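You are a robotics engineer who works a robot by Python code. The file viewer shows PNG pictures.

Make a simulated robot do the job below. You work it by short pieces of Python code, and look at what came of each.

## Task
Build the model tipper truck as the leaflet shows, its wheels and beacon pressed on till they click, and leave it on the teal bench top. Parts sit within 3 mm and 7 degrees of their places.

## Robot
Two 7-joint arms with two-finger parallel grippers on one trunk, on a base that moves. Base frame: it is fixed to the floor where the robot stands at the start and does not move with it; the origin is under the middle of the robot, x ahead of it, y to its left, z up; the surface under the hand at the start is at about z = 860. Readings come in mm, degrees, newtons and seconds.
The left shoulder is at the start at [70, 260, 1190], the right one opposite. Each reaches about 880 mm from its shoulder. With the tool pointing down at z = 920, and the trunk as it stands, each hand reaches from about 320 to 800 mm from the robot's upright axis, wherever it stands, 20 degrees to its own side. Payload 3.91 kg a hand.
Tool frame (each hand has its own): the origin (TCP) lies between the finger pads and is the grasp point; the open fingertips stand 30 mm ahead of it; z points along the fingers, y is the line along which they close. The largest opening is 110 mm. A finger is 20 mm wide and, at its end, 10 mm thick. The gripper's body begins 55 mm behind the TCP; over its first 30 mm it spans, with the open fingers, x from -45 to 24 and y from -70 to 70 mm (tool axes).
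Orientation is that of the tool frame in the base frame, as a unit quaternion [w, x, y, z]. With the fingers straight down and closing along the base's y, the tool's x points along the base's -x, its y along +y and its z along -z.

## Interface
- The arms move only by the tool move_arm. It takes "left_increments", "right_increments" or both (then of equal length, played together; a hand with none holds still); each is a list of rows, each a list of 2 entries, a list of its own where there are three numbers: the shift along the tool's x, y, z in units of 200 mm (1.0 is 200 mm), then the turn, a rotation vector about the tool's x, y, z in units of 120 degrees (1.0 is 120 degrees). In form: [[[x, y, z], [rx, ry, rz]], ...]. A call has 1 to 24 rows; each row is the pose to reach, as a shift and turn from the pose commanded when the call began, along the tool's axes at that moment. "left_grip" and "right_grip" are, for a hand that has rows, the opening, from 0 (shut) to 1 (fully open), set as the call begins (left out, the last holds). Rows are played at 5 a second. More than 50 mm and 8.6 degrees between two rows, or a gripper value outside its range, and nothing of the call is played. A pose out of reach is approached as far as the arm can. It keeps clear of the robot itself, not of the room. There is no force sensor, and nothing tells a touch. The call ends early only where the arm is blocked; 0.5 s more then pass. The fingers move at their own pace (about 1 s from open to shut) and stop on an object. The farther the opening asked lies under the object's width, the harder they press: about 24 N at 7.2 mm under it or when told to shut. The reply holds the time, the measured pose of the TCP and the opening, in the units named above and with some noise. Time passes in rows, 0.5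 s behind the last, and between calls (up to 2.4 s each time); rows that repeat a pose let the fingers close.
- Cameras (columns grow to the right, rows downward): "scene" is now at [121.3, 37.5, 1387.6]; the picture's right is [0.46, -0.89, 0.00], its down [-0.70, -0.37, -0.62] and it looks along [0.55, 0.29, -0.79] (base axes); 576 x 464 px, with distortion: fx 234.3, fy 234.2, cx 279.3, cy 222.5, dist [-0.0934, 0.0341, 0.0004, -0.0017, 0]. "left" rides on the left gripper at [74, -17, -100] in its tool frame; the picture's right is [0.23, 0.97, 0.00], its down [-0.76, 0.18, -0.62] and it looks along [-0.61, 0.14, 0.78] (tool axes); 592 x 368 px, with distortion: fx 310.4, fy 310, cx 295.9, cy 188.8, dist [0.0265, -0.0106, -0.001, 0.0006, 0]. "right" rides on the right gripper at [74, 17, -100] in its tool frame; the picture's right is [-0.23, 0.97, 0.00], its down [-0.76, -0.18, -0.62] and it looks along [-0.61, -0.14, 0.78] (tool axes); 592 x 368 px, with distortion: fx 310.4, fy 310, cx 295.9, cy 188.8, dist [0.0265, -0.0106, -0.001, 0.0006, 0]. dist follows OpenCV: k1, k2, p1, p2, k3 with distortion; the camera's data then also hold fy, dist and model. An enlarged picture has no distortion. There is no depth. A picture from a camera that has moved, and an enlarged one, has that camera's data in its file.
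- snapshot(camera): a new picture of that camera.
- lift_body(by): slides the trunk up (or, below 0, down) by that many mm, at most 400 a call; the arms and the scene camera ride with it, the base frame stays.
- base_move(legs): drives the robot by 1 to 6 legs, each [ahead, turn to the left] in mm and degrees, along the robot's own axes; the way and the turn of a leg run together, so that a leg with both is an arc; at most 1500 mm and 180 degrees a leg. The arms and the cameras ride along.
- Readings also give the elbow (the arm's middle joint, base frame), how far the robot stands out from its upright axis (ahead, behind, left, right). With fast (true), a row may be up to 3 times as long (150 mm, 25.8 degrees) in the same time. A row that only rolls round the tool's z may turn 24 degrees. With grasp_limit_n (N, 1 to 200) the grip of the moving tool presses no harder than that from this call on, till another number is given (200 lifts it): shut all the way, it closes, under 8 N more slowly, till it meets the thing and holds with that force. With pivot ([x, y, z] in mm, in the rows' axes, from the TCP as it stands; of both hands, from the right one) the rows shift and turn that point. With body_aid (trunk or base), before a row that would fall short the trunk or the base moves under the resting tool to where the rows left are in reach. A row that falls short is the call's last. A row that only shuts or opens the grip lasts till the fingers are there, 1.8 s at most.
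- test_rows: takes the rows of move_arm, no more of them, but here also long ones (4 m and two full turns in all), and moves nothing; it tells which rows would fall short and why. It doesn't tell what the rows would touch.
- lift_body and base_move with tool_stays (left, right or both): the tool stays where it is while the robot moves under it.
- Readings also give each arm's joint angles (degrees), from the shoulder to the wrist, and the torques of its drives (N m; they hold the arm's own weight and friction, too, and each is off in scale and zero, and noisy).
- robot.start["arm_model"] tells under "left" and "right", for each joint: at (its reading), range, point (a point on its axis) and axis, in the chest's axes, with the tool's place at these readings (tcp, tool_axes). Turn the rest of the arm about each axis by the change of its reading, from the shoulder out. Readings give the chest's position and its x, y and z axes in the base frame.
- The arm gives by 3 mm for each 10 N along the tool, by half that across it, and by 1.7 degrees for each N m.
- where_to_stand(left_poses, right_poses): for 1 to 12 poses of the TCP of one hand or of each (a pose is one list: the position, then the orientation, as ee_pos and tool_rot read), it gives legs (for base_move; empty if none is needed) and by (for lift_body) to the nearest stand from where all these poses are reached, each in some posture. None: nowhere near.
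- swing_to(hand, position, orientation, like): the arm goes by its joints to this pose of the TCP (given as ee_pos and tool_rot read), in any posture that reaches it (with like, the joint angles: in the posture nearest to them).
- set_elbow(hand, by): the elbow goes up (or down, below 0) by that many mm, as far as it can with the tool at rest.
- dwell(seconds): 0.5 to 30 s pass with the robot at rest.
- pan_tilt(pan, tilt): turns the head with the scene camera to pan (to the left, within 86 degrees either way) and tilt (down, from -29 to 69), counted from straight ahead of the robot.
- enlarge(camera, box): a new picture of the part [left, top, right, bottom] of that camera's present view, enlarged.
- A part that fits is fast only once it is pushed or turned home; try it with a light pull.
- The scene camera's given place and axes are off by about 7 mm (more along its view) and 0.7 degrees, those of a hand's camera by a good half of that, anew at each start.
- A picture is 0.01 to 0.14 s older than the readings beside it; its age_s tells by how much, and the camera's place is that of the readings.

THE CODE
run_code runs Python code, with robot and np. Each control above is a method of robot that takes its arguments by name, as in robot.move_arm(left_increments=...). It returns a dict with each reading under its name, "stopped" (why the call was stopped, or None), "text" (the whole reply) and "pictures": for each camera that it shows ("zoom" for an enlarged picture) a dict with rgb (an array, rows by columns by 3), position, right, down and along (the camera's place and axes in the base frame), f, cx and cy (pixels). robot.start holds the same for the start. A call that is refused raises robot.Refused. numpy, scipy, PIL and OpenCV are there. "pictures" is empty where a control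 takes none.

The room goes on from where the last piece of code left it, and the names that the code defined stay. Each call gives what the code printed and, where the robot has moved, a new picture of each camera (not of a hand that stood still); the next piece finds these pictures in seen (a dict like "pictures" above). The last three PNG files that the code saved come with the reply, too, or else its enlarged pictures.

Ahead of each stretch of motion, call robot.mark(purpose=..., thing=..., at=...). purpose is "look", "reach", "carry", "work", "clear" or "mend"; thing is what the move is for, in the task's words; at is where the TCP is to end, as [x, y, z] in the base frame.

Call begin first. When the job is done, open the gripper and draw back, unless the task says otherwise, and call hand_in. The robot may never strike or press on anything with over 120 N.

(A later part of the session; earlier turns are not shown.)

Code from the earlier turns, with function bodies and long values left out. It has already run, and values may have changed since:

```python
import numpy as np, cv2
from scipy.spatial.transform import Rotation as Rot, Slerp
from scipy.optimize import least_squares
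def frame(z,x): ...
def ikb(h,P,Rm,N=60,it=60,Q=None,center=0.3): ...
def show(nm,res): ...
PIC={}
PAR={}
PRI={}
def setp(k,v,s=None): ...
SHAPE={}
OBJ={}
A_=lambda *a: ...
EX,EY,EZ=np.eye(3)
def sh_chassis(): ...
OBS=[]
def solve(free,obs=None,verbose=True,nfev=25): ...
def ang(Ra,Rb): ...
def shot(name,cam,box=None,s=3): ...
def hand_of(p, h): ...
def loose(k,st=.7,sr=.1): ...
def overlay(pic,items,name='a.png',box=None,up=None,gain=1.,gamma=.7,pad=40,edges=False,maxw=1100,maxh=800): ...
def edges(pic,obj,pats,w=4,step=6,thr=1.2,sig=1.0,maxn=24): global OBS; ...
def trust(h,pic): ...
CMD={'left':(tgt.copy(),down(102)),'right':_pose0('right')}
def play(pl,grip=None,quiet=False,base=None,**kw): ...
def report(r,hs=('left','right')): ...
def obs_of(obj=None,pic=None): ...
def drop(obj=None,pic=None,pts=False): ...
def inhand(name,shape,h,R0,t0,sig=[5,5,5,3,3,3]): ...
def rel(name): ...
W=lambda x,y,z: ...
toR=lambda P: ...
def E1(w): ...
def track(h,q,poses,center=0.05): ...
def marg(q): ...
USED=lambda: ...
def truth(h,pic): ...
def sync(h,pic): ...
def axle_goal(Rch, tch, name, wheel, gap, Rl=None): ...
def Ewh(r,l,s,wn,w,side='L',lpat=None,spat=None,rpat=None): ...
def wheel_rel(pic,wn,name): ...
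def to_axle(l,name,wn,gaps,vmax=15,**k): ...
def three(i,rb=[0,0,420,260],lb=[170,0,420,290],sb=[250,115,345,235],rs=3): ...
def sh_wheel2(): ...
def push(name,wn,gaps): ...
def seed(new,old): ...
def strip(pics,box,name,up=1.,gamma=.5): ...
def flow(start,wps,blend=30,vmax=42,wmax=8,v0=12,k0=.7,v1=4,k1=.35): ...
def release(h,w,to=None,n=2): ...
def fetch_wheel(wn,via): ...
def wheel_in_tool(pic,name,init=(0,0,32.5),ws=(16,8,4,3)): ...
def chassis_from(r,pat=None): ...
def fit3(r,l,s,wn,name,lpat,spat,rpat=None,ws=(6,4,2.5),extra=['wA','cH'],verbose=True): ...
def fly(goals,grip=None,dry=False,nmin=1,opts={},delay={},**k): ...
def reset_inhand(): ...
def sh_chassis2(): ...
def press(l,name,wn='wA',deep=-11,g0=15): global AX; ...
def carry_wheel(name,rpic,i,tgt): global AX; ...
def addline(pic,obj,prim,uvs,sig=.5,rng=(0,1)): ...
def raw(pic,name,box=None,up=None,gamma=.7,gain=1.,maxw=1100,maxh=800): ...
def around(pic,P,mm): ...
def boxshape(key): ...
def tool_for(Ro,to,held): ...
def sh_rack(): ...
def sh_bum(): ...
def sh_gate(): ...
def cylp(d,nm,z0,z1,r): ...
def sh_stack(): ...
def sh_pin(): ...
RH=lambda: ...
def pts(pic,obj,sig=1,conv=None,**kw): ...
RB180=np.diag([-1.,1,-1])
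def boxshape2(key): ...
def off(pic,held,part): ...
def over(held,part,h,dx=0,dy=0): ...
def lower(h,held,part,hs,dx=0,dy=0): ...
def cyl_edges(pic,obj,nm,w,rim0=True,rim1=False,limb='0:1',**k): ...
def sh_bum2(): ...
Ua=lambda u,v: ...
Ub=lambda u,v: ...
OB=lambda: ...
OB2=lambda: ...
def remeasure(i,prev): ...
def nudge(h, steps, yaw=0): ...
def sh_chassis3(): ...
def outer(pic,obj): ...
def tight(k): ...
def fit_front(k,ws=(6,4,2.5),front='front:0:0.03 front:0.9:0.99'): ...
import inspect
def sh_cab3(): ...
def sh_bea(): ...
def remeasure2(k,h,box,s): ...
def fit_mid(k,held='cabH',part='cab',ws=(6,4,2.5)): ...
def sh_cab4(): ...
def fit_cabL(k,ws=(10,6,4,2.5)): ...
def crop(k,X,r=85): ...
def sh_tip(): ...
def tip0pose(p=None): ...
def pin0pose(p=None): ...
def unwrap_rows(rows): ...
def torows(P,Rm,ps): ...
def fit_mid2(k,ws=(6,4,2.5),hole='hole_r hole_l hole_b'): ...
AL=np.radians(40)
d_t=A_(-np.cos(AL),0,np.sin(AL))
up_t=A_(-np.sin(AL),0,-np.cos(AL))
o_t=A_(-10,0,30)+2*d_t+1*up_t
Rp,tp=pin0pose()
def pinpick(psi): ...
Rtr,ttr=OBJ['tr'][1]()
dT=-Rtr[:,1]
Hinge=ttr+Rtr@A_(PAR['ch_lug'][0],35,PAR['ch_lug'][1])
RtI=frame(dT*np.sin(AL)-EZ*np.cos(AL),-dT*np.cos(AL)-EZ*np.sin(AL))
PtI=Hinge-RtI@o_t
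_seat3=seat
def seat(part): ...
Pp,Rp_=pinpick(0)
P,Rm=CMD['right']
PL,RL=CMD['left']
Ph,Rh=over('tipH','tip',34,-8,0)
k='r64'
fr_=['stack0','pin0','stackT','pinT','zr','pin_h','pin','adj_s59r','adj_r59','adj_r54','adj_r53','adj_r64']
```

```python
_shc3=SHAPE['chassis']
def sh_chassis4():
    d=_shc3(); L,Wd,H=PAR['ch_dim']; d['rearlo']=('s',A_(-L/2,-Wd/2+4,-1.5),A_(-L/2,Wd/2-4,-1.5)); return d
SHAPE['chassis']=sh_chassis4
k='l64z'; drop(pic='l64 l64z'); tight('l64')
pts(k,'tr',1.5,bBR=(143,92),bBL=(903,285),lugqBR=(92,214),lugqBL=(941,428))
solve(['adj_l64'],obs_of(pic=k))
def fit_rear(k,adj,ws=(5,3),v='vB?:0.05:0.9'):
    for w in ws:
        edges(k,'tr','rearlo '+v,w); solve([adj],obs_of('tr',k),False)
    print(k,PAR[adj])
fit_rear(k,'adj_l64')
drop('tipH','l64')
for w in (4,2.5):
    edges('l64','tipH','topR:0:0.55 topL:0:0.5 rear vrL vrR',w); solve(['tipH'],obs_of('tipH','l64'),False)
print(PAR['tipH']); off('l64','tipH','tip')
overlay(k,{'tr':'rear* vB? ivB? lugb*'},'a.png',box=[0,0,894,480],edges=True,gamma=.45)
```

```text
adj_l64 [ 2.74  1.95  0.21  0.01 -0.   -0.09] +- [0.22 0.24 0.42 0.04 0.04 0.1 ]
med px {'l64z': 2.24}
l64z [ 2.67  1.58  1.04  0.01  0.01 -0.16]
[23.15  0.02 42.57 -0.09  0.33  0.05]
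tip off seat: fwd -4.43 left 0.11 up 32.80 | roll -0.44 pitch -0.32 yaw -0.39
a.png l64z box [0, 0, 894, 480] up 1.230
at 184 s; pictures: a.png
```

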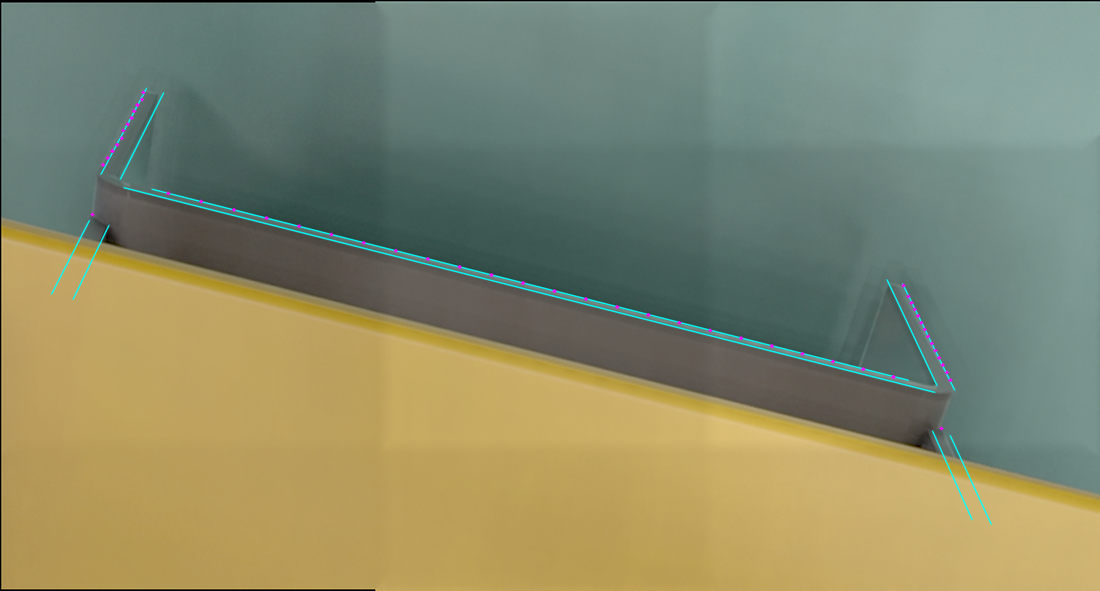

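```python
sync('left','l64'); sync('right','r64')
Rp,tp=pin0pose(); Pp,Rp_=pinpick(0)
n=8
fr,_=flow(CMD['right'],[(Pp-Rp_[:,2]*25,Rp_),(Pp,Rp_)],vmax=9,v0=5,v1=2)
fl,_=flow(CMD['left'],[over('tipH','tip',24.5)],vmax=9,v0=3,v1=1)
robot.mark(purpose='reach',thing='hinge pin',at=[float(x) for x in Pp])
pl={'right':[fr((i+1)/n) for i in range(n)],'left':[fl((i+1)/n) for i in range(n)]}
play(pl,{'right':30},base={h:CMD[h] for h in pl})
k=remeasure2('r65','right',[230,80,380,230],6); PRI['adj_'+k]=(np.zeros(6),A_(3,3,3,.1,.1,.1))
for w in (10,6,3):
    cyl_edges(k,'pin0','head',w,rim1=True); solve(['adj_'+k],obs_of('pin0',k),False)
Rt,Pt=hand_of(PIC[k],'right'); print('pin origin in tool',Rt.T@(tp-Pt),'want',o_t)
overlay(k,{'pin0':'*','right+':'*','right-':'*'},'a.png',box=[0,0,900,900],edges=True)
shot('s65r','scene',[395,145,455,200],6); raw('s65r','b.png',gamma=.7)
```

```text
l64 true-cmd [-2.84 -1.88 -1.09] [ 0.19  0.4  -0.35] true-ee [-0.66  0.31  0.77]
r64 true-cmd [ 2.39 -1.97 -0.16] [-0.08  0.29  0.33] true-ee [ 2.75 -2.87 -1.06]
right [743.3 -48.2 964.2] z [0.77, -0.005, -0.639] psi -0.2 w 29.9 q [106, 54, -122, 107, -42, -41, -35] el [451, -255, 1237]
left [598.7 347.5 983.2] z [0.002, -0.001, -1.0] psi 28.5 w 83.2 q [109, -7, -117, 66, -70, 29, 0] el [406, 491, 1298]
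  miss right [-2.77  0.98  0.37] [-0.11 -0.31 -0.3 ] tq [17.86, -3.43, 12.18, -2.75, 0.72, -0.54, 0.08]
  miss left [ 0.   -0.04  0.75] [-0.01 -0.47  0.07] tq [24.39, 3.16, 5.74, -3.4, 0.06, 0.05, -0.03]
pin origin in tool [-11.3   -0.04  30.52] want [-12.17   0.    30.52]
a.png r65 box [0, 0, 900, 900] up 0.889
b.png s65r box [0, 0, 647, 518] up 1.544
at 185 s; pictures: scene, right, left, a.png, b.png
```

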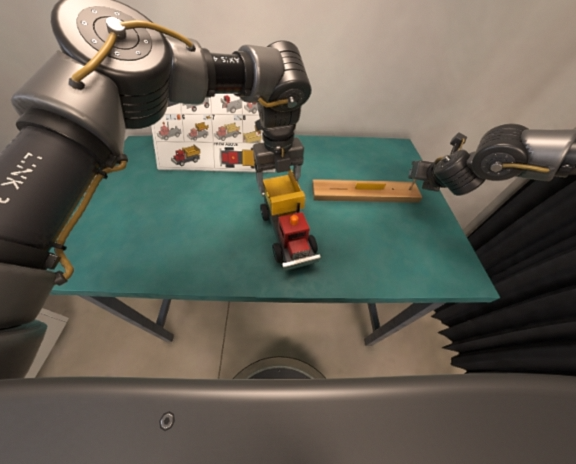

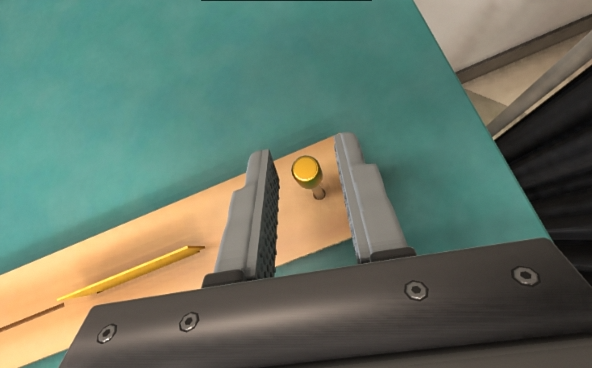

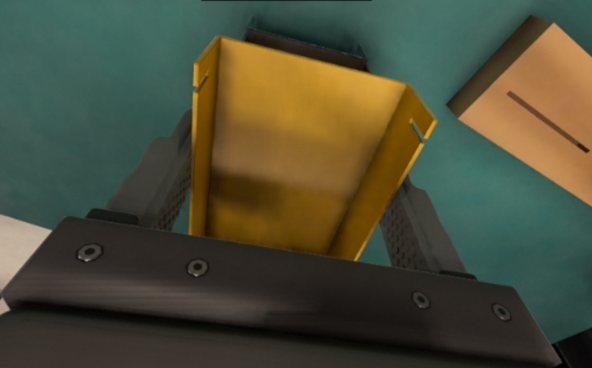

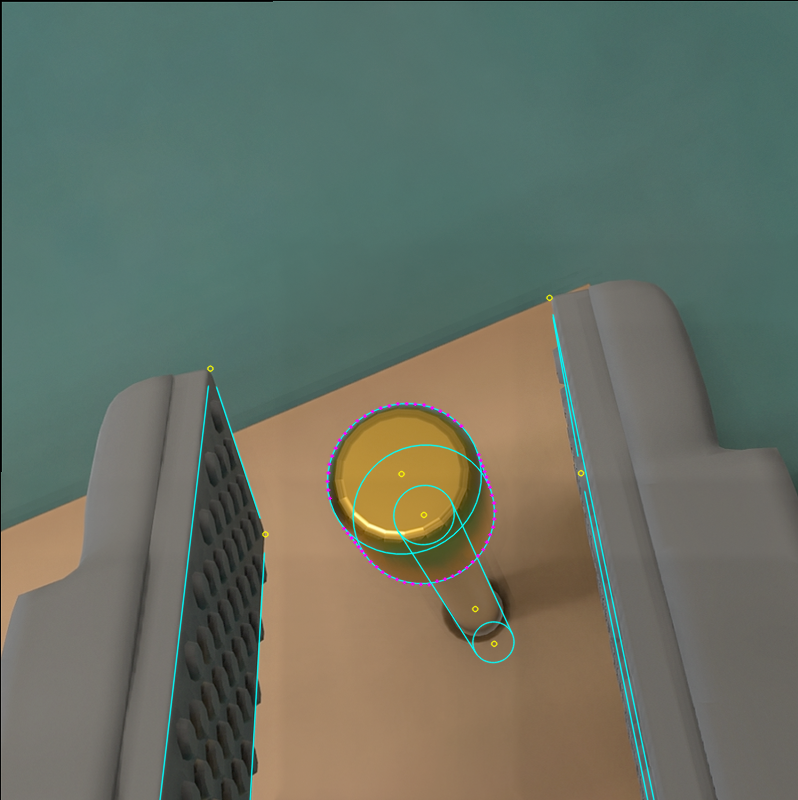

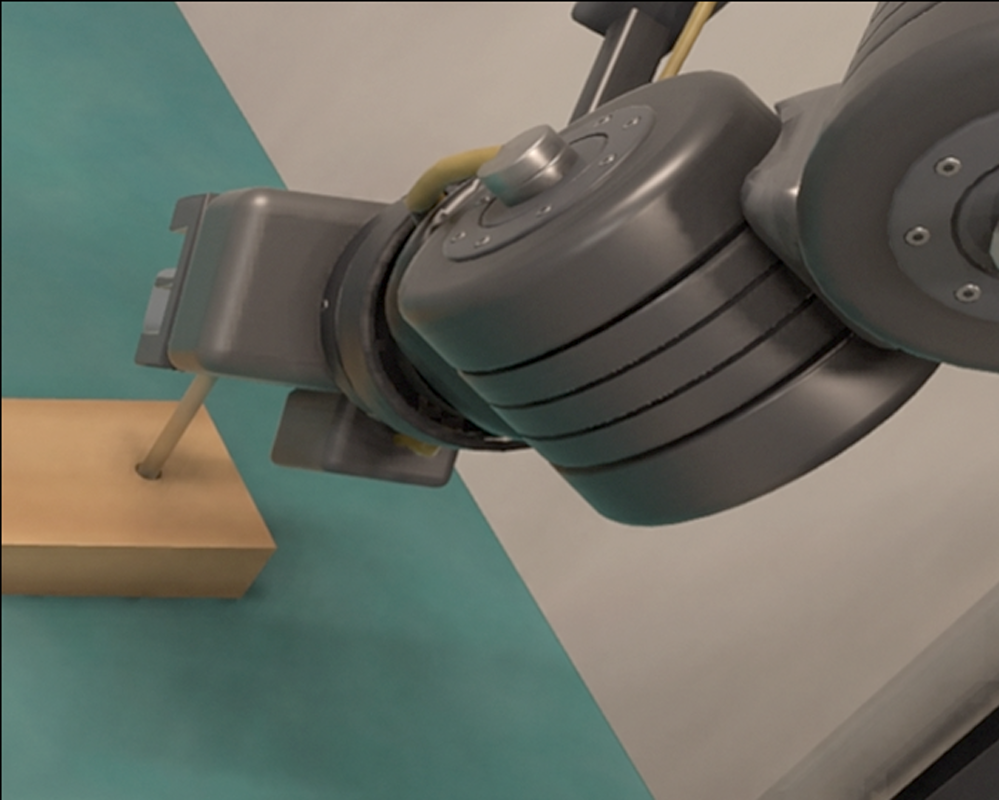

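```python
sync('right','r65')
play({'right':[CMD['right']]},{'right':0},base={'right':CMD['right']})
k=remeasure2('r66','right',[260,120,360,230],6); raw(k,'a.png',gamma=.7)
overlay(k,{'pin0':'*'},'b.png',box=PIC[k]['_v'][0])
```

```text
r65 true-cmd [-0.61  0.01 -0.7 ] [ 0.02 -0.1  -0.22] true-ee [ 2.16 -0.97 -1.07]
right [743.6 -48.3 963.9] z [0.77, -0.003, -0.639] psi -0.1 w 12.6 q [106, 54, -122, 107, -42, -41, -35] el [451, -255, 1237]
  miss right [-1.86  0.87  0.77] [-0.08 -0.21  0.07] tq [17.43, -3.26, 12.15, -2.23, 0.64, -0.65, 0.09]
a.png r66 box [0, 0, 600, 663] up 1.207
b.png r66 box [0, 0, 600, 663] up 1.207
at 186 s; pictures: scene, right, a.png, b.png
```

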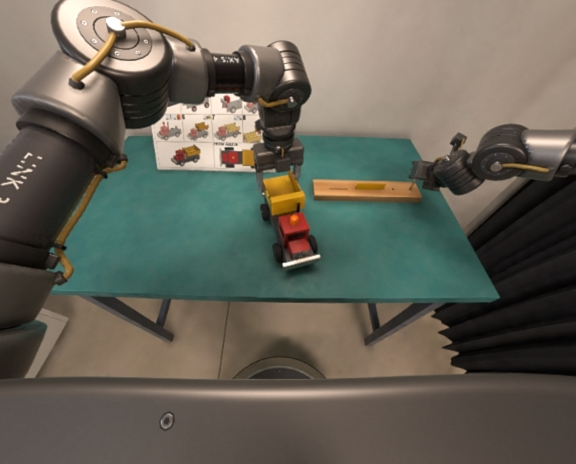

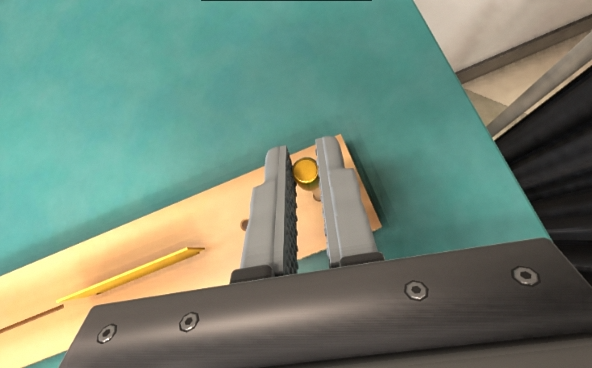

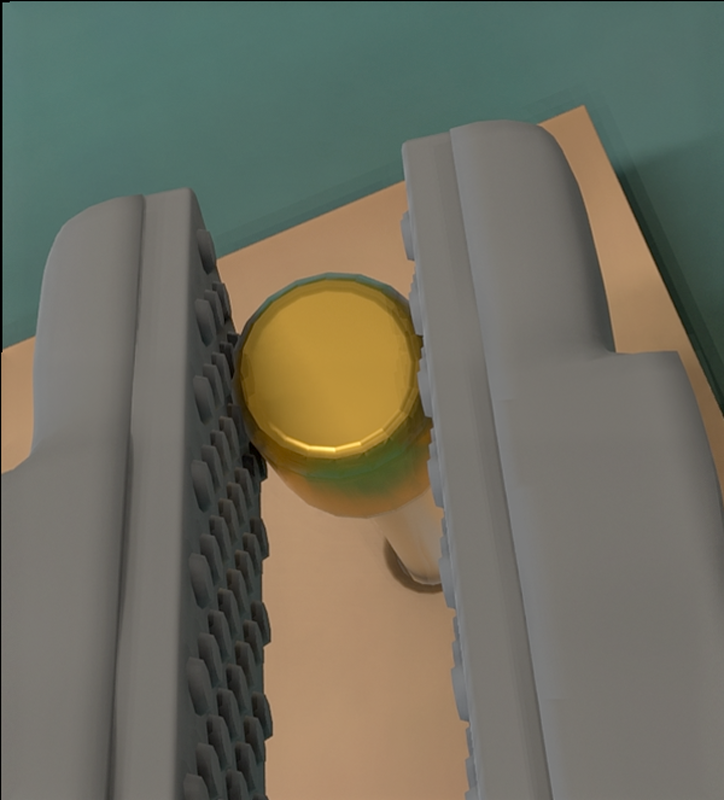

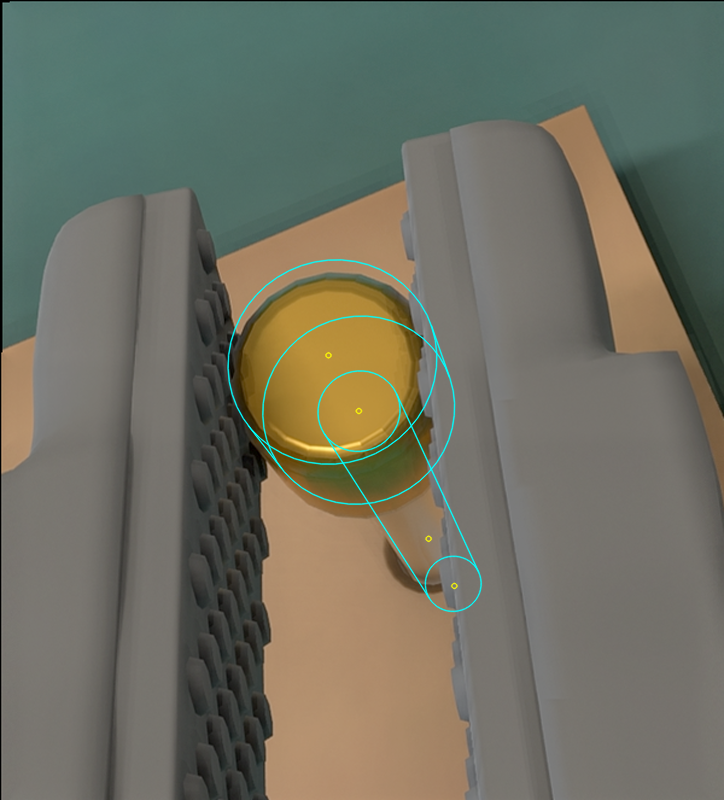

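```python
k='r66'; PRI['adj_'+k]=(np.zeros(6),A_(3,3,3,.1,.1,.1))
RPIN=np.column_stack([np.cross(EY,-d_t),EY,-d_t])   # pin axes in the tool frame
inhand('pinH','pin','right',RPIN,[-11.3,0,30.5],[1.5,.4,1.5,.5,1,.5]); PAR['pin'][3]=76
drop('pinH'); pts(k,'pinH',1,top=(328,368))
for w in (8,4):
    cyl_edges(k,'pinH','head',w,rim1=False,limb='0:0.01'); solve(['pinH'],obs_of('pinH',k),False)
print(PAR['pinH'])
P,Rm=CMD['right']
Pw=PtI-dT*101
robot.mark(purpose='carry',thing='hinge pin',at=[float(x) for x in Pw])
from scipy.spatial.transform import Slerp
sl=Slerp([0,1],Rot.from_matrix([Rm,RtI]))
fly({'right':[(P+A_(0,0,30),Rm),(P+A_(0,0,52),Rm),((P+Pw)/2+A_(0,0,65),sl(.6).as_matrix()),(Pw+A_(0,0,30)-dT*18,RtI),(Pw,RtI)]},v0=4,k0=.35,blend=22)
k='r67'; shot(k,'right',[200,90,520,260],4); loose(k,3,.15); raw(k,'a.png',gamma=.6)
k=remeasure2('l67','left',[160,0,592,280],3); raw(k,'b.png',gamma=.55)
shot('s67','scene',[245,160,345,245],6); loose('s67',2,.2); PIC['s67']['with_left']='l67'; PIC['s67']['with_right']='r67'; raw('s67','c.png',gamma=.6)
```

```text
[-11.11   0.13  30.98  -0.12   0.06  -0.14]
22 rows: every row is in reach
right [695.9 214.8 931.6] z [-0.305, 0.567, -0.765] psi -61.6 w 12.6 q [90, 16, -105, 43, -68, 50, 19] el [534, -15, 1183]
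  miss right [-1.3   1.45  0.8 ] [ 0.1  -0.03  0.01] tq [24.89, 0.15, 9.1, -2.97, 0.15, 0.55, 0.17]
a.png r67 box [0, 0, 1268, 682] up 0.868
b.png l67 box [0, 0, 1279, 834] up 0.860
c.png s67 box [0, 0, 615, 515] up 1.553
at 191 s; pictures: scene, right, a.png, b.png, c.png
```

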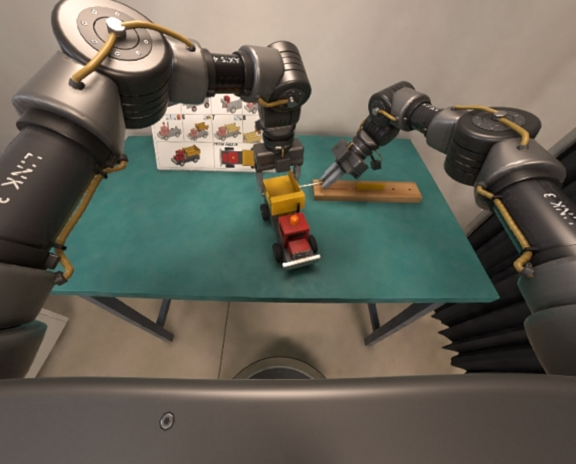

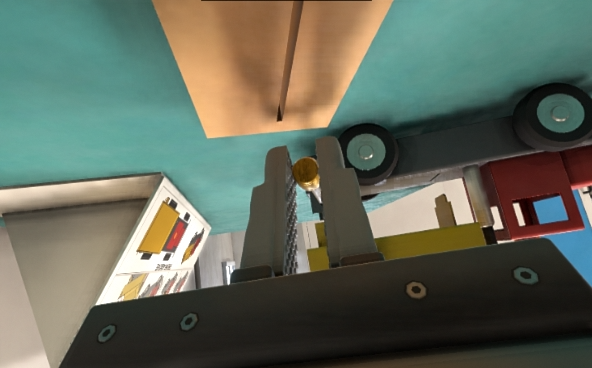

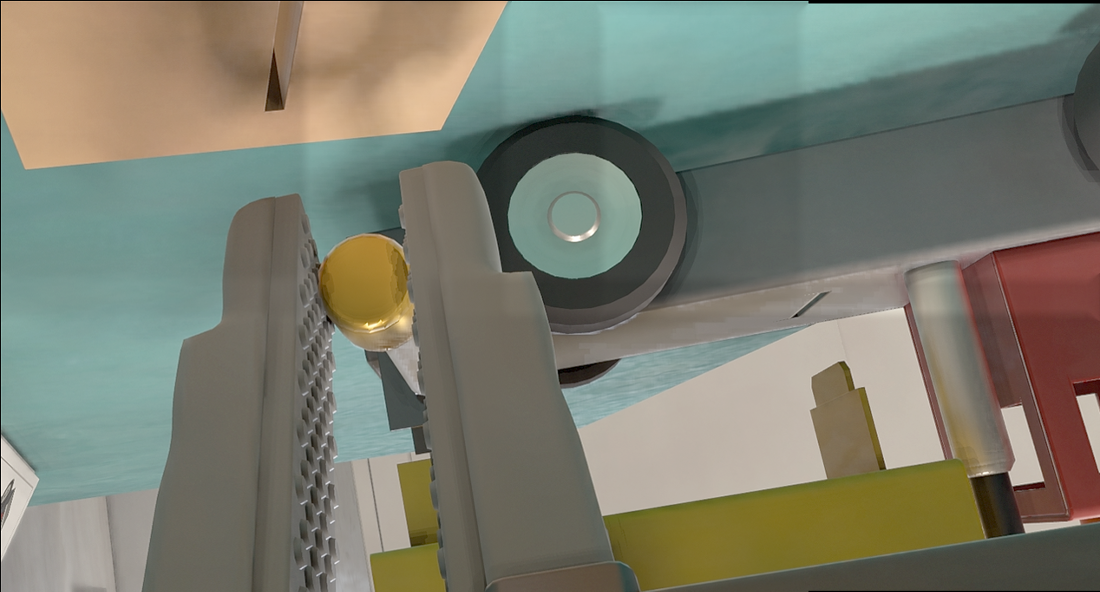

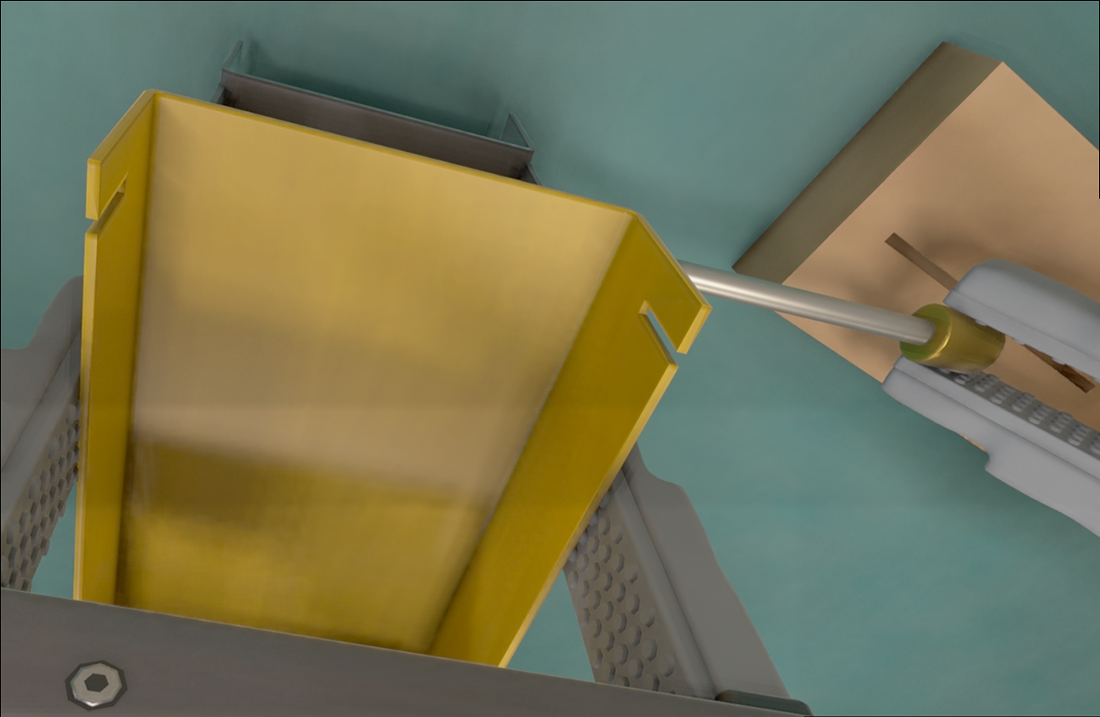

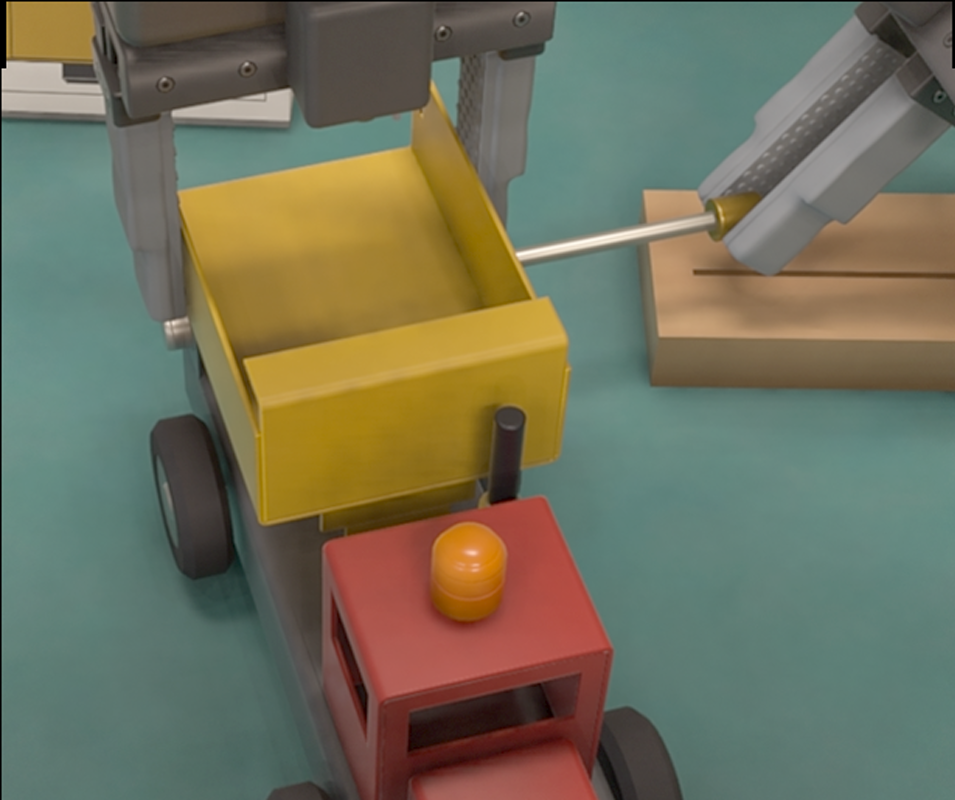

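```python
shot('r67a','right',[405,160,500,240],6); shot('r67b','right',[280,150,345,262],6)
for kk in ['r67a','r67b','r67']: PIC[kk]['adj']='adj_r67'; PIC[kk]['with_left']='l67'
raw('r67a','a.png',gamma=.55); raw('r67b','b.png',gamma=.5)
shot('l67z','left',[235,10,385,90],6); PIC['l67z']['adj']='adj_l67'; raw('l67z','c.png',gamma=.45)
```

```text
a.png r67a box [0, 0, 587, 477] up 1.677
b.png r67b box [0, 0, 589, 672] up 1.190
c.png l67z box [0, 0, 894, 480] up 1.230
at 191 s; pictures: a.png, b.png, c.png
```

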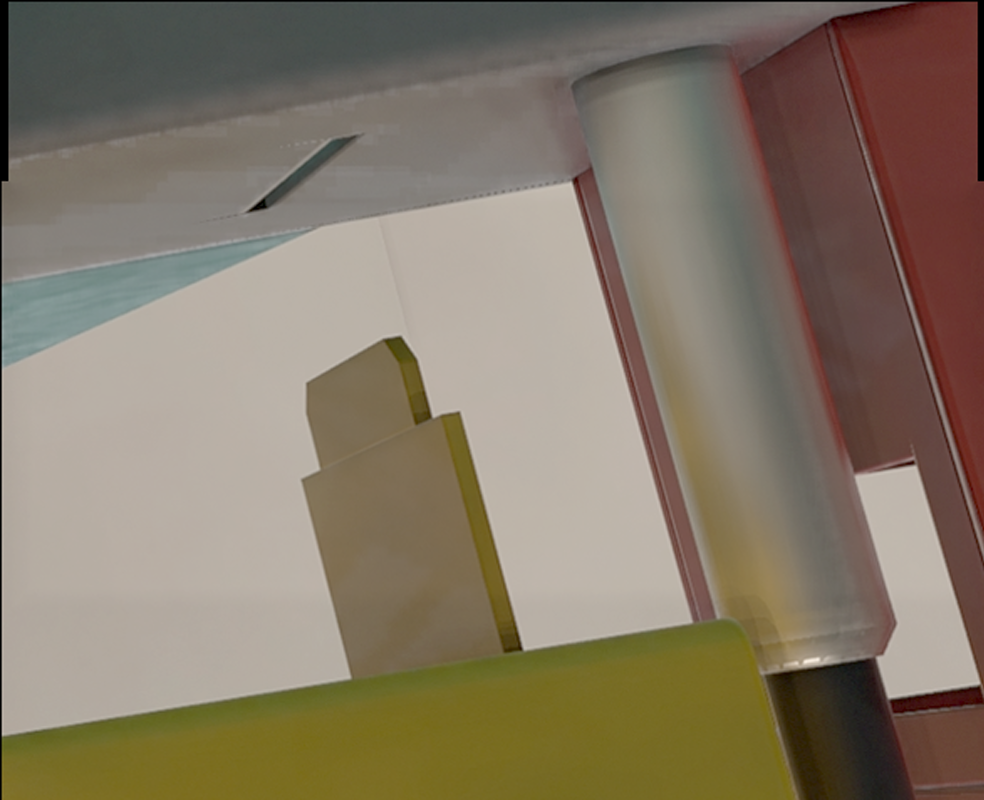

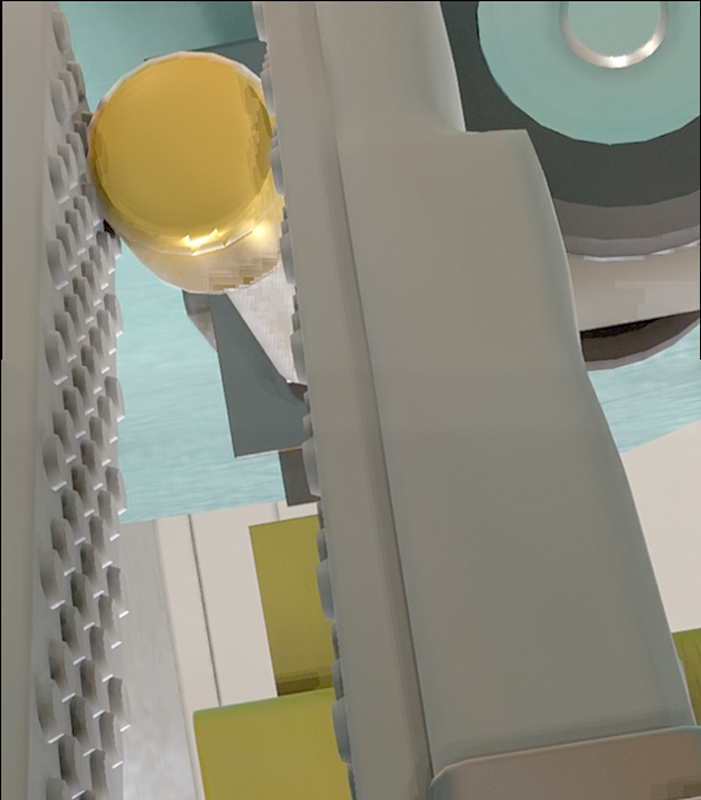

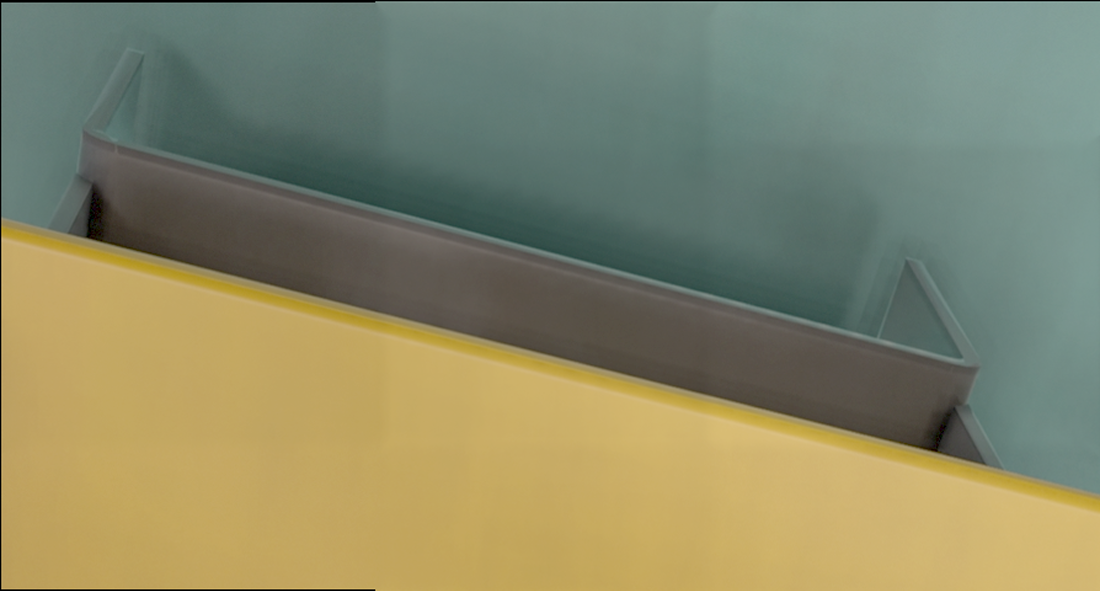

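```python
setp('bdt',[99.9,15,-19,22,13.5],[.5,.3,.7,1.5,1]); setp('T',[1.4],[.15])
_sht=SHAPE['tip']
def sh_tip2():
    sv=PAR['bdt']; PAR['bdt']=sv[:3]; d=_sht(); PAR['bdt']=sv; tx,ty,tz,sy,cy=sv; lb=PAR['bdl'][1]; z0=PAR['bd'][3]; T=PAR['T'][0]
    for s,n in [(1,'L'),(-1,'R')]:
        for e,m in [(1,'F'),(-1,'B')]:
            x=tx+e*T/2; d['sho'+m+n]=('p',A_(x,s*sy,lb)); d['tip'+m+n]=('p',A_(x,s*cy,tz)); d['leg'+m+n]=('s',A_(x,s*sy,lb),A_(x,s*sy,z0)); d['tv'+m+n]=('s',A_(x,s*ty,tz+3),A_(x,s*ty,lb))
    d['tipe']=('s',A_(tx-T/2,-cy,tz),A_(tx-T/2,cy,tz)); return d
SHAPE['tip']=sh_tip2
_shc4=SHAPE['chassis']
def sh_chassis5():
    d=_shc4(); lx,lz,lr,lw,lh,ly=PAR['ch_lug']; T=PAR['T'][0]
    for s,n in [(1,'L'),(-1,'R')]:
        d['lugbi'+n]=('s',A_(lx-lw/2,s*(ly-T),1),A_(lx-lw/2,s*(ly-T),lh)); d['lugpi'+n]=('p',A_(lx-lw/2,s*(ly-T),lh))
    return d
SHAPE['chassis']=sh_chassis5
print(PRI['ch_lug'],PRI['ch_dim'])
drop(pic='r67 r67a r67b l67 l67z s67')
pts('r67a','tipH',1,shoBL=(441,415),shoFL=(460,412),shoBR=(303,479),tipBL=(385,339),tipFL=(400,337),tipBR=(308,383))
pts('r67a','tr',1.5,xs=(302,173)); pts('r67a','cabS',1.5,bBL=(833,20))
pts('r67b','tr',1,lugpBL=(233,457),lugpBR=(287,505)); pts('r67b','tipH',1,lugrL=(250,526)); pts('r67b','tipH',2,rbL=(194,712))
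pts('r67','tr',1.,axBL=(574,212))
pts('l67z','tr',1.5,bBR=(129,49),bBL=(920,260))
pts('s67','tipH',1,liprR=(244,358),liprL=(549,297),ftR=(256,436),ftL=(571,368),fbR=(262,522),fbL=(559,459),rtL=(432,84))
pts('s67','cabS',1,tBR=(325,545),tBL=(545,497),tFL=(611,652),tFR=(383,703))
PRI['adj_r67']=(np.zeros(6),A_(4,4,4,.2,.2,.3)); PRI['adj_l67']=(np.zeros(6),A_(4,4,4,.15,.15,.3)); PRI['adj_s67']=(np.zeros(6),A_(3,3,3,.15,.15,.3))
PRI['ch_lug']=(A_(-106,10.15,3.3,22,20,34.7),A_(.2,.1,.05,.2,1,.3))
G67=['adj_r67','adj_l67','adj_s67']; S67='r67 r67a r67b l67 l67z s67'
PAR['adj_l67'][:]=PAR['adj_l64']
for w in (4,2.5): edges('l67','tipH','topR:0:0.55 topL:0:0.5 rear vrL vrR',w)
solve(G67,obs_of(pic=S67),False)
solve(G67+['tipH','bdt','ch_lug'],obs_of(pic=S67),False)
for w in (4,2.5):
    edges('l67z','tr','rearlo vB?:0.05:0.9 lugb[oi]R:0:0.6 lugb[oi]L:0:0.6',w)
    edges('r67a','tipH','legBR:0.05:0.8 legFL:0.05:0.8 tipe botL:0.65:0.97',w); edges('r67a','tr','xs_f',w)
    edges('r67b','tr','lugboL:0.3:0.95 lugtoL:0:0.25',w); edges('r67b','tipH','lugerL:0.05:0.8 lugebL:0:0.3',w)
    edges('r67','tr','botL:0.45:0.65',w)
    edges('s67','tipH','lipB front:0:0.6 topL:0:0.8 vfR vfL',w*.7); edges('s67','cabS','topB:0:0.35 topL',w*.7); edges('s67','tr','botR:0.4:0.6',w*.7)
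    solve(G67+['tipH','bdt','ch_lug','bdl','bd','T'],obs_of(pic=S67)+obs_of('tip0'),w<3)
off('l67','tipH','tip')
overlay('r67a',{'tipH':'leg* tv* tipe sho* botL','tr':'xs* bend*','cabS':'vBL botB'},'a.png',box=[0,0,587,477],edges=True,gamma=.55)
overlay('l67z',{'tr':'rear* vB? lugb*','tipH':'luger? iluger?'},'b.png',box=[0,0,894,480],edges=True,gamma=.45)
overlay('r67b',{'tr':'lug[bt]o? lugc*','tipH':'luge?L holecL botL'},'c.png',box=[0,0,589,672],edges=True,gamma=.45)
```

```text
(array([-102. ,   11. ,    3.5,   22. ,   20. ,   34. ]), array([5., 5., 2., 4., 4., 2.])) (array([230.,  68.,  30.]), array([5., 5., 5.]))
adj_r67 [ 0.49  0.11  0.2  -0.16  0.2   0.13] +- [0.57 0.51 0.44 0.1  0.13 0.07]
adj_l67 [ 1.23  2.58  0.34 -0.19  0.18 -0.03] +- [0.3  0.23 0.14 0.07 0.08 0.05]
adj_s67 [-0.82  1.9  -1.6   0.16  0.09 -0.09] +- [0.9  1.14 0.82 0.12 0.09 0.09]
tipH [23.14  0.   42.41 -0.12  0.27  0.  ] +- [0.05 0.06 0.17 0.1  0.08 0.04]
bdt [ 99.8   15.   -18.17  22.38  12.56] +- [0.11 0.3  0.17 0.22 0.3 ]
ch_lug [-106.01   10.15    3.3    22.     17.55   34.51] +- [0.12 0.1  0.05 0.18 0.16 0.07]
bdl [ 11.   -10.1   32.92   3.3 ] +- [0.1  0.14 0.14 0.3 ]
bd [-19.82 109.83  83.6   10.26  46.08  56.6   93.89  80.72] +- [0.04 0.11 0.06 0.16 0.16 0.17 0.11 0.12]
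T [1.31] +- [0.04]
med px {'r67a': 0.17, 'r67b': 0.06, 'r67': 0.16, 'l67z': 0.25, 's67': 0.35, 'l67': 0.19, 'r19b': 0.64, 's1': 0.46, 's59': 0.33, 'l0': 0.3, 'l60': 0.17}
tip off seat: fwd 0.37 left 0.61 up 25.38 | roll 0.37 pitch 0.10 yaw 0.24
a.png r67a box [0, 0, 587, 477] up 1.677
b.png l67z box [0, 0, 894, 480] up 1.230
c.png r67b box [0, 0, 589, 672] up 1.190
at 191 s; pictures: a.png, b.png, c.png
```

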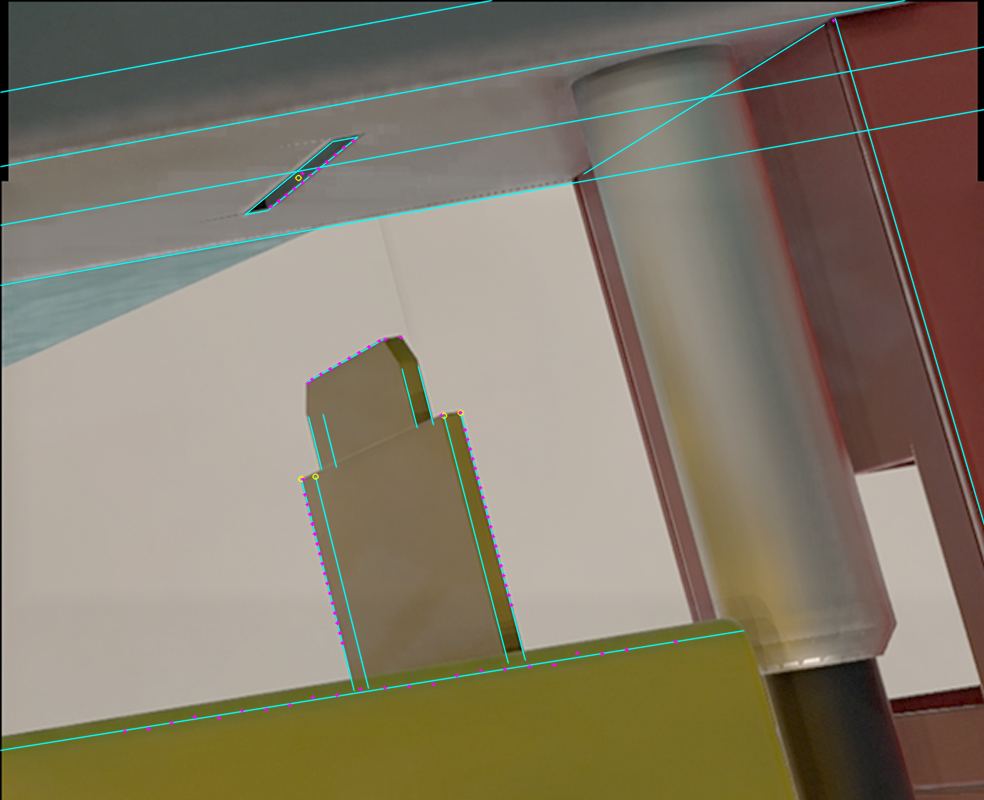

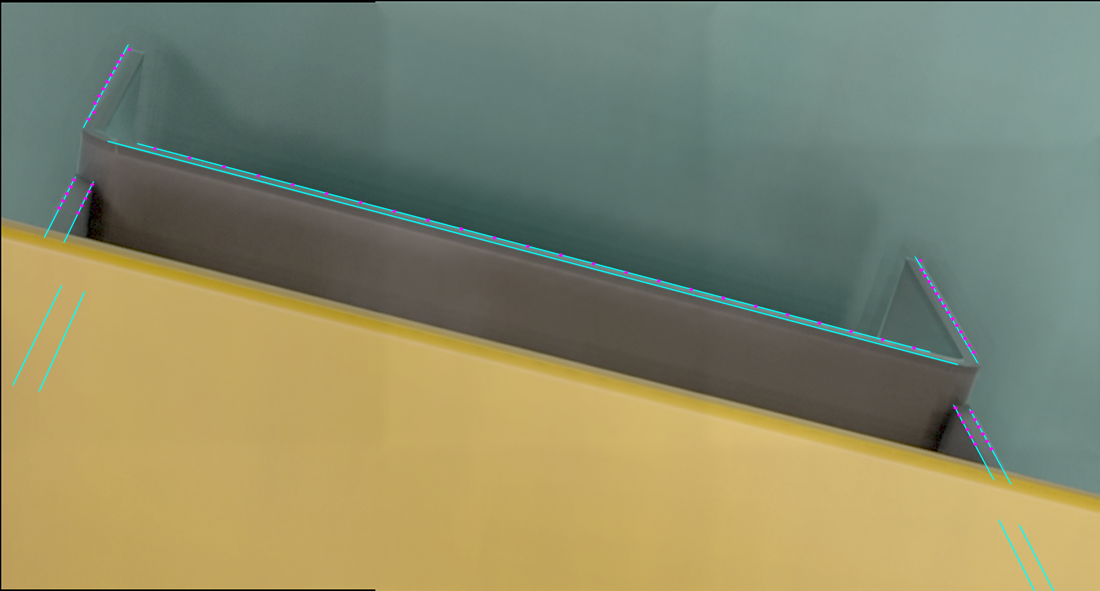

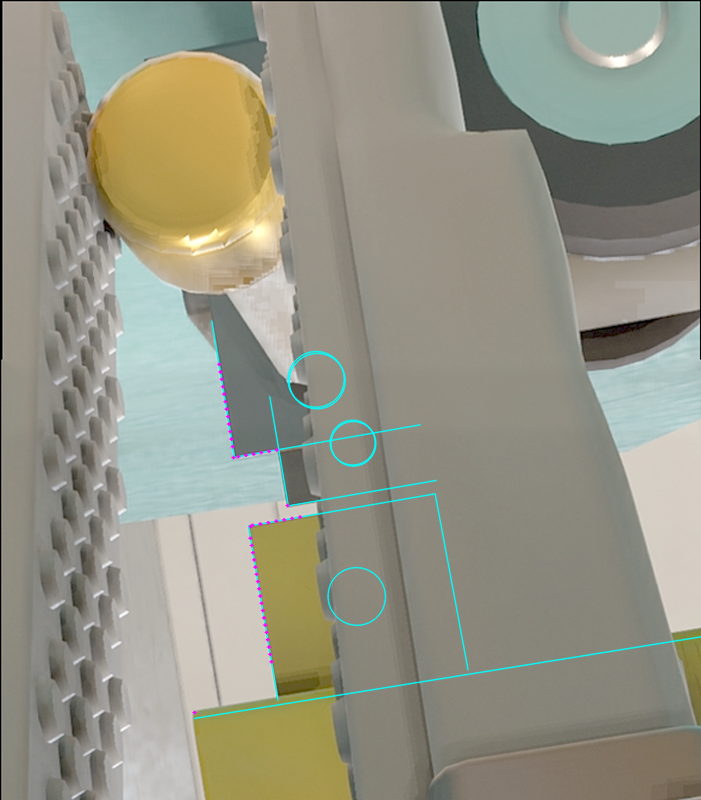

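```python
OBS[:]=[o for o in OBS if not(o['pic']=='r67a' and o['prim']=='botL')]
solve(G67+['tipH','bdt','ch_lug','bdl','bd','T'],obs_of(pic=S67)+obs_of('tip0'),False); off('l67','tipH','tip')
sync('left','l67')
robot.mark(purpose='carry',thing='tipper body',at=[float(x) for x in over('tipH','tip',0)[0]])
def path_to(h,goal,n):
    P0,R0=CMD[h]; sl=Slerp([0,1],Rot.from_matrix([R0,goal[1]])); return lambda s:(P0+(goal[0]-P0)*s,sl(s).as_matrix())
g=[over('tipH','tip',z,dx,dy) for z,dx,dy in [(24.4,.2,.3),(23,0,0),(21.5,0,0),(20.3,0,0),(19.4,0,0)]]
play({'left':g},base={'left':CMD['left']})
def meas_tip(i,prev,lug=.5,tab=True):
    k=remeasure2(f'l{i}','left',[160,0,592,280],3); kz=k+'z'; shot(kz,'left',[235,10,385,90],6); PIC[kz]['adj']='adj_'+k
    ka=f'r{i}a'; shot(ka,'right',[405,160,500,240],6); kb=f'r{i}b'; shot(kb,'right',[280,150,345,262],6); ar=loose(ka,1,.1)
    for kk in (ka,kb): PIC[kk]['adj']=ar; PIC[kk]['with_left']=k
    # the right hand stands still: start from its last fitted pose
    Rt0,P0=hand_of(PIC[f'r{prev}a'],'right')
    def f(x):
        PAR[ar][:]=x; Rt,P=hand_of(PIC[ka],'right'); return np.r_[P-P0,np.degrees(Rot.from_matrix(Rt@Rt0.T).as_rotvec())*3]
    least_squares(f,np.zeros(6)); PRI[ar]=(PAR[ar].copy(),A_(1,1,.4,.06,.06,.15))
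    PRI['adj_'+k]=(A_(*PAR['adj_'+k][:3],*PAR['adj_l67'][3:]),A_(3,3,3,.1,.1,.2)); PRI['tipH']=(PAR['tipH'].copy(),A_(.1,.05,.1,.05,.3,.05))
    for w in (9,6,4,2.5):
        edges(k,'tipH','topR:0:0.55 topL:0:0.5 rear vrL vrR',min(w,3))
        edges(kz,'tr','rearlo vB?:0.05:0.9'+(f' lugb[oi]?:0:{lug}' if lug and w<5 else ''),w)
        edges(ka,'tipH','legBR:0.05:0.8 legFL:0.05:0.8'+(' tipe' if tab else ''),w); edges(ka,'tr','xs_f',min(w,3)) if tab else None
        edges(ka,'cabS','vBL:0.05:0.6',min(w,2.5)) if False else None
        edges(ka,'tr',outer(ka,'tr')['R']+':0.3:0.45',min(w,3))
        edges(kb,'tr','lugboL:0.3:0.95 lugtoL:0:0.25',min(w,3))
        solve(['adj_'+k,'tipH',ar],obs_of(pic=f'{k} {kz} {ka} {kb}'),False)
    d=off(k,'tipH','tip'); Ro,to=OBJ['tipH'][1](PIC[k]); Rs,ts=seat('tip'); v=A_(PAR['bdt'][0],0,PAR['bdt'][2]); print('tab tip',Rs.T@(to+Ro@v-ts)-A_(PAR['ch_x'][0]-PAR['ch_lug'][0],0,-PAR['ch_lug'][1]),'tipH',PAR['tipH'])
    overlay(ka,{'tipH':'leg* tv* tipe sho*','tr':'xs* bendR*'},'a.png',box=[0,0,587,477],edges=True,gamma=.55,maxh=600)
    overlay(kz,{'tr':'rear* vB? lugb*','tipH':'luger? iluger?'},'b.png',box=[0,0,894,480],edges=True,gamma=.45)
    overlay(kb,{'tr':'lug[bt]o? lugc*','tipH':'luge?L holecL'},'c.png',box=[0,150,400,672],edges=True,gamma=.45,maxh=600)
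    return d
d=meas_tip(68,67)
```

```text
tip off seat: fwd 0.39 left 0.60 up 25.40 | roll 0.30 pitch 0.13 yaw 0.26
l67 true-cmd [-0.26 -0.69  0.56] [-0.19 -0.33  0.19] true-ee [-0.36 -0.95 -0.19]
left [598.1 346.4 976.6] z [0.0, -0.002, -1.0] psi 28.5 w 83.2 q [108, -7, -117, 67, -70, 28, 0] el [401, 496, 1294]
  miss left [-0.54 -1.11 -0.46] [-0.05 -0.29  0.14] tq [24.33, 3.18, 5.82, -3.1, 0.06, -0.02, -0.03]
tip off seat: fwd 0.97 left -0.28 up 20.32 | roll 0.53 pitch 0.79 yaw 0.33
tab tip [ 0.63  0.46 10.97] tipH [23.26 -0.02 42.34 -0.08  0.5  -0.02]
a.png r68a box [0, 0, 587, 477] up 1.258
b.png l68z box [0, 0, 894, 480] up 1.230
c.png r68b box [0, 150, 400, 672] up 1.149
at 192 s; pictures: scene, left, a.png, b.png, c.png
```

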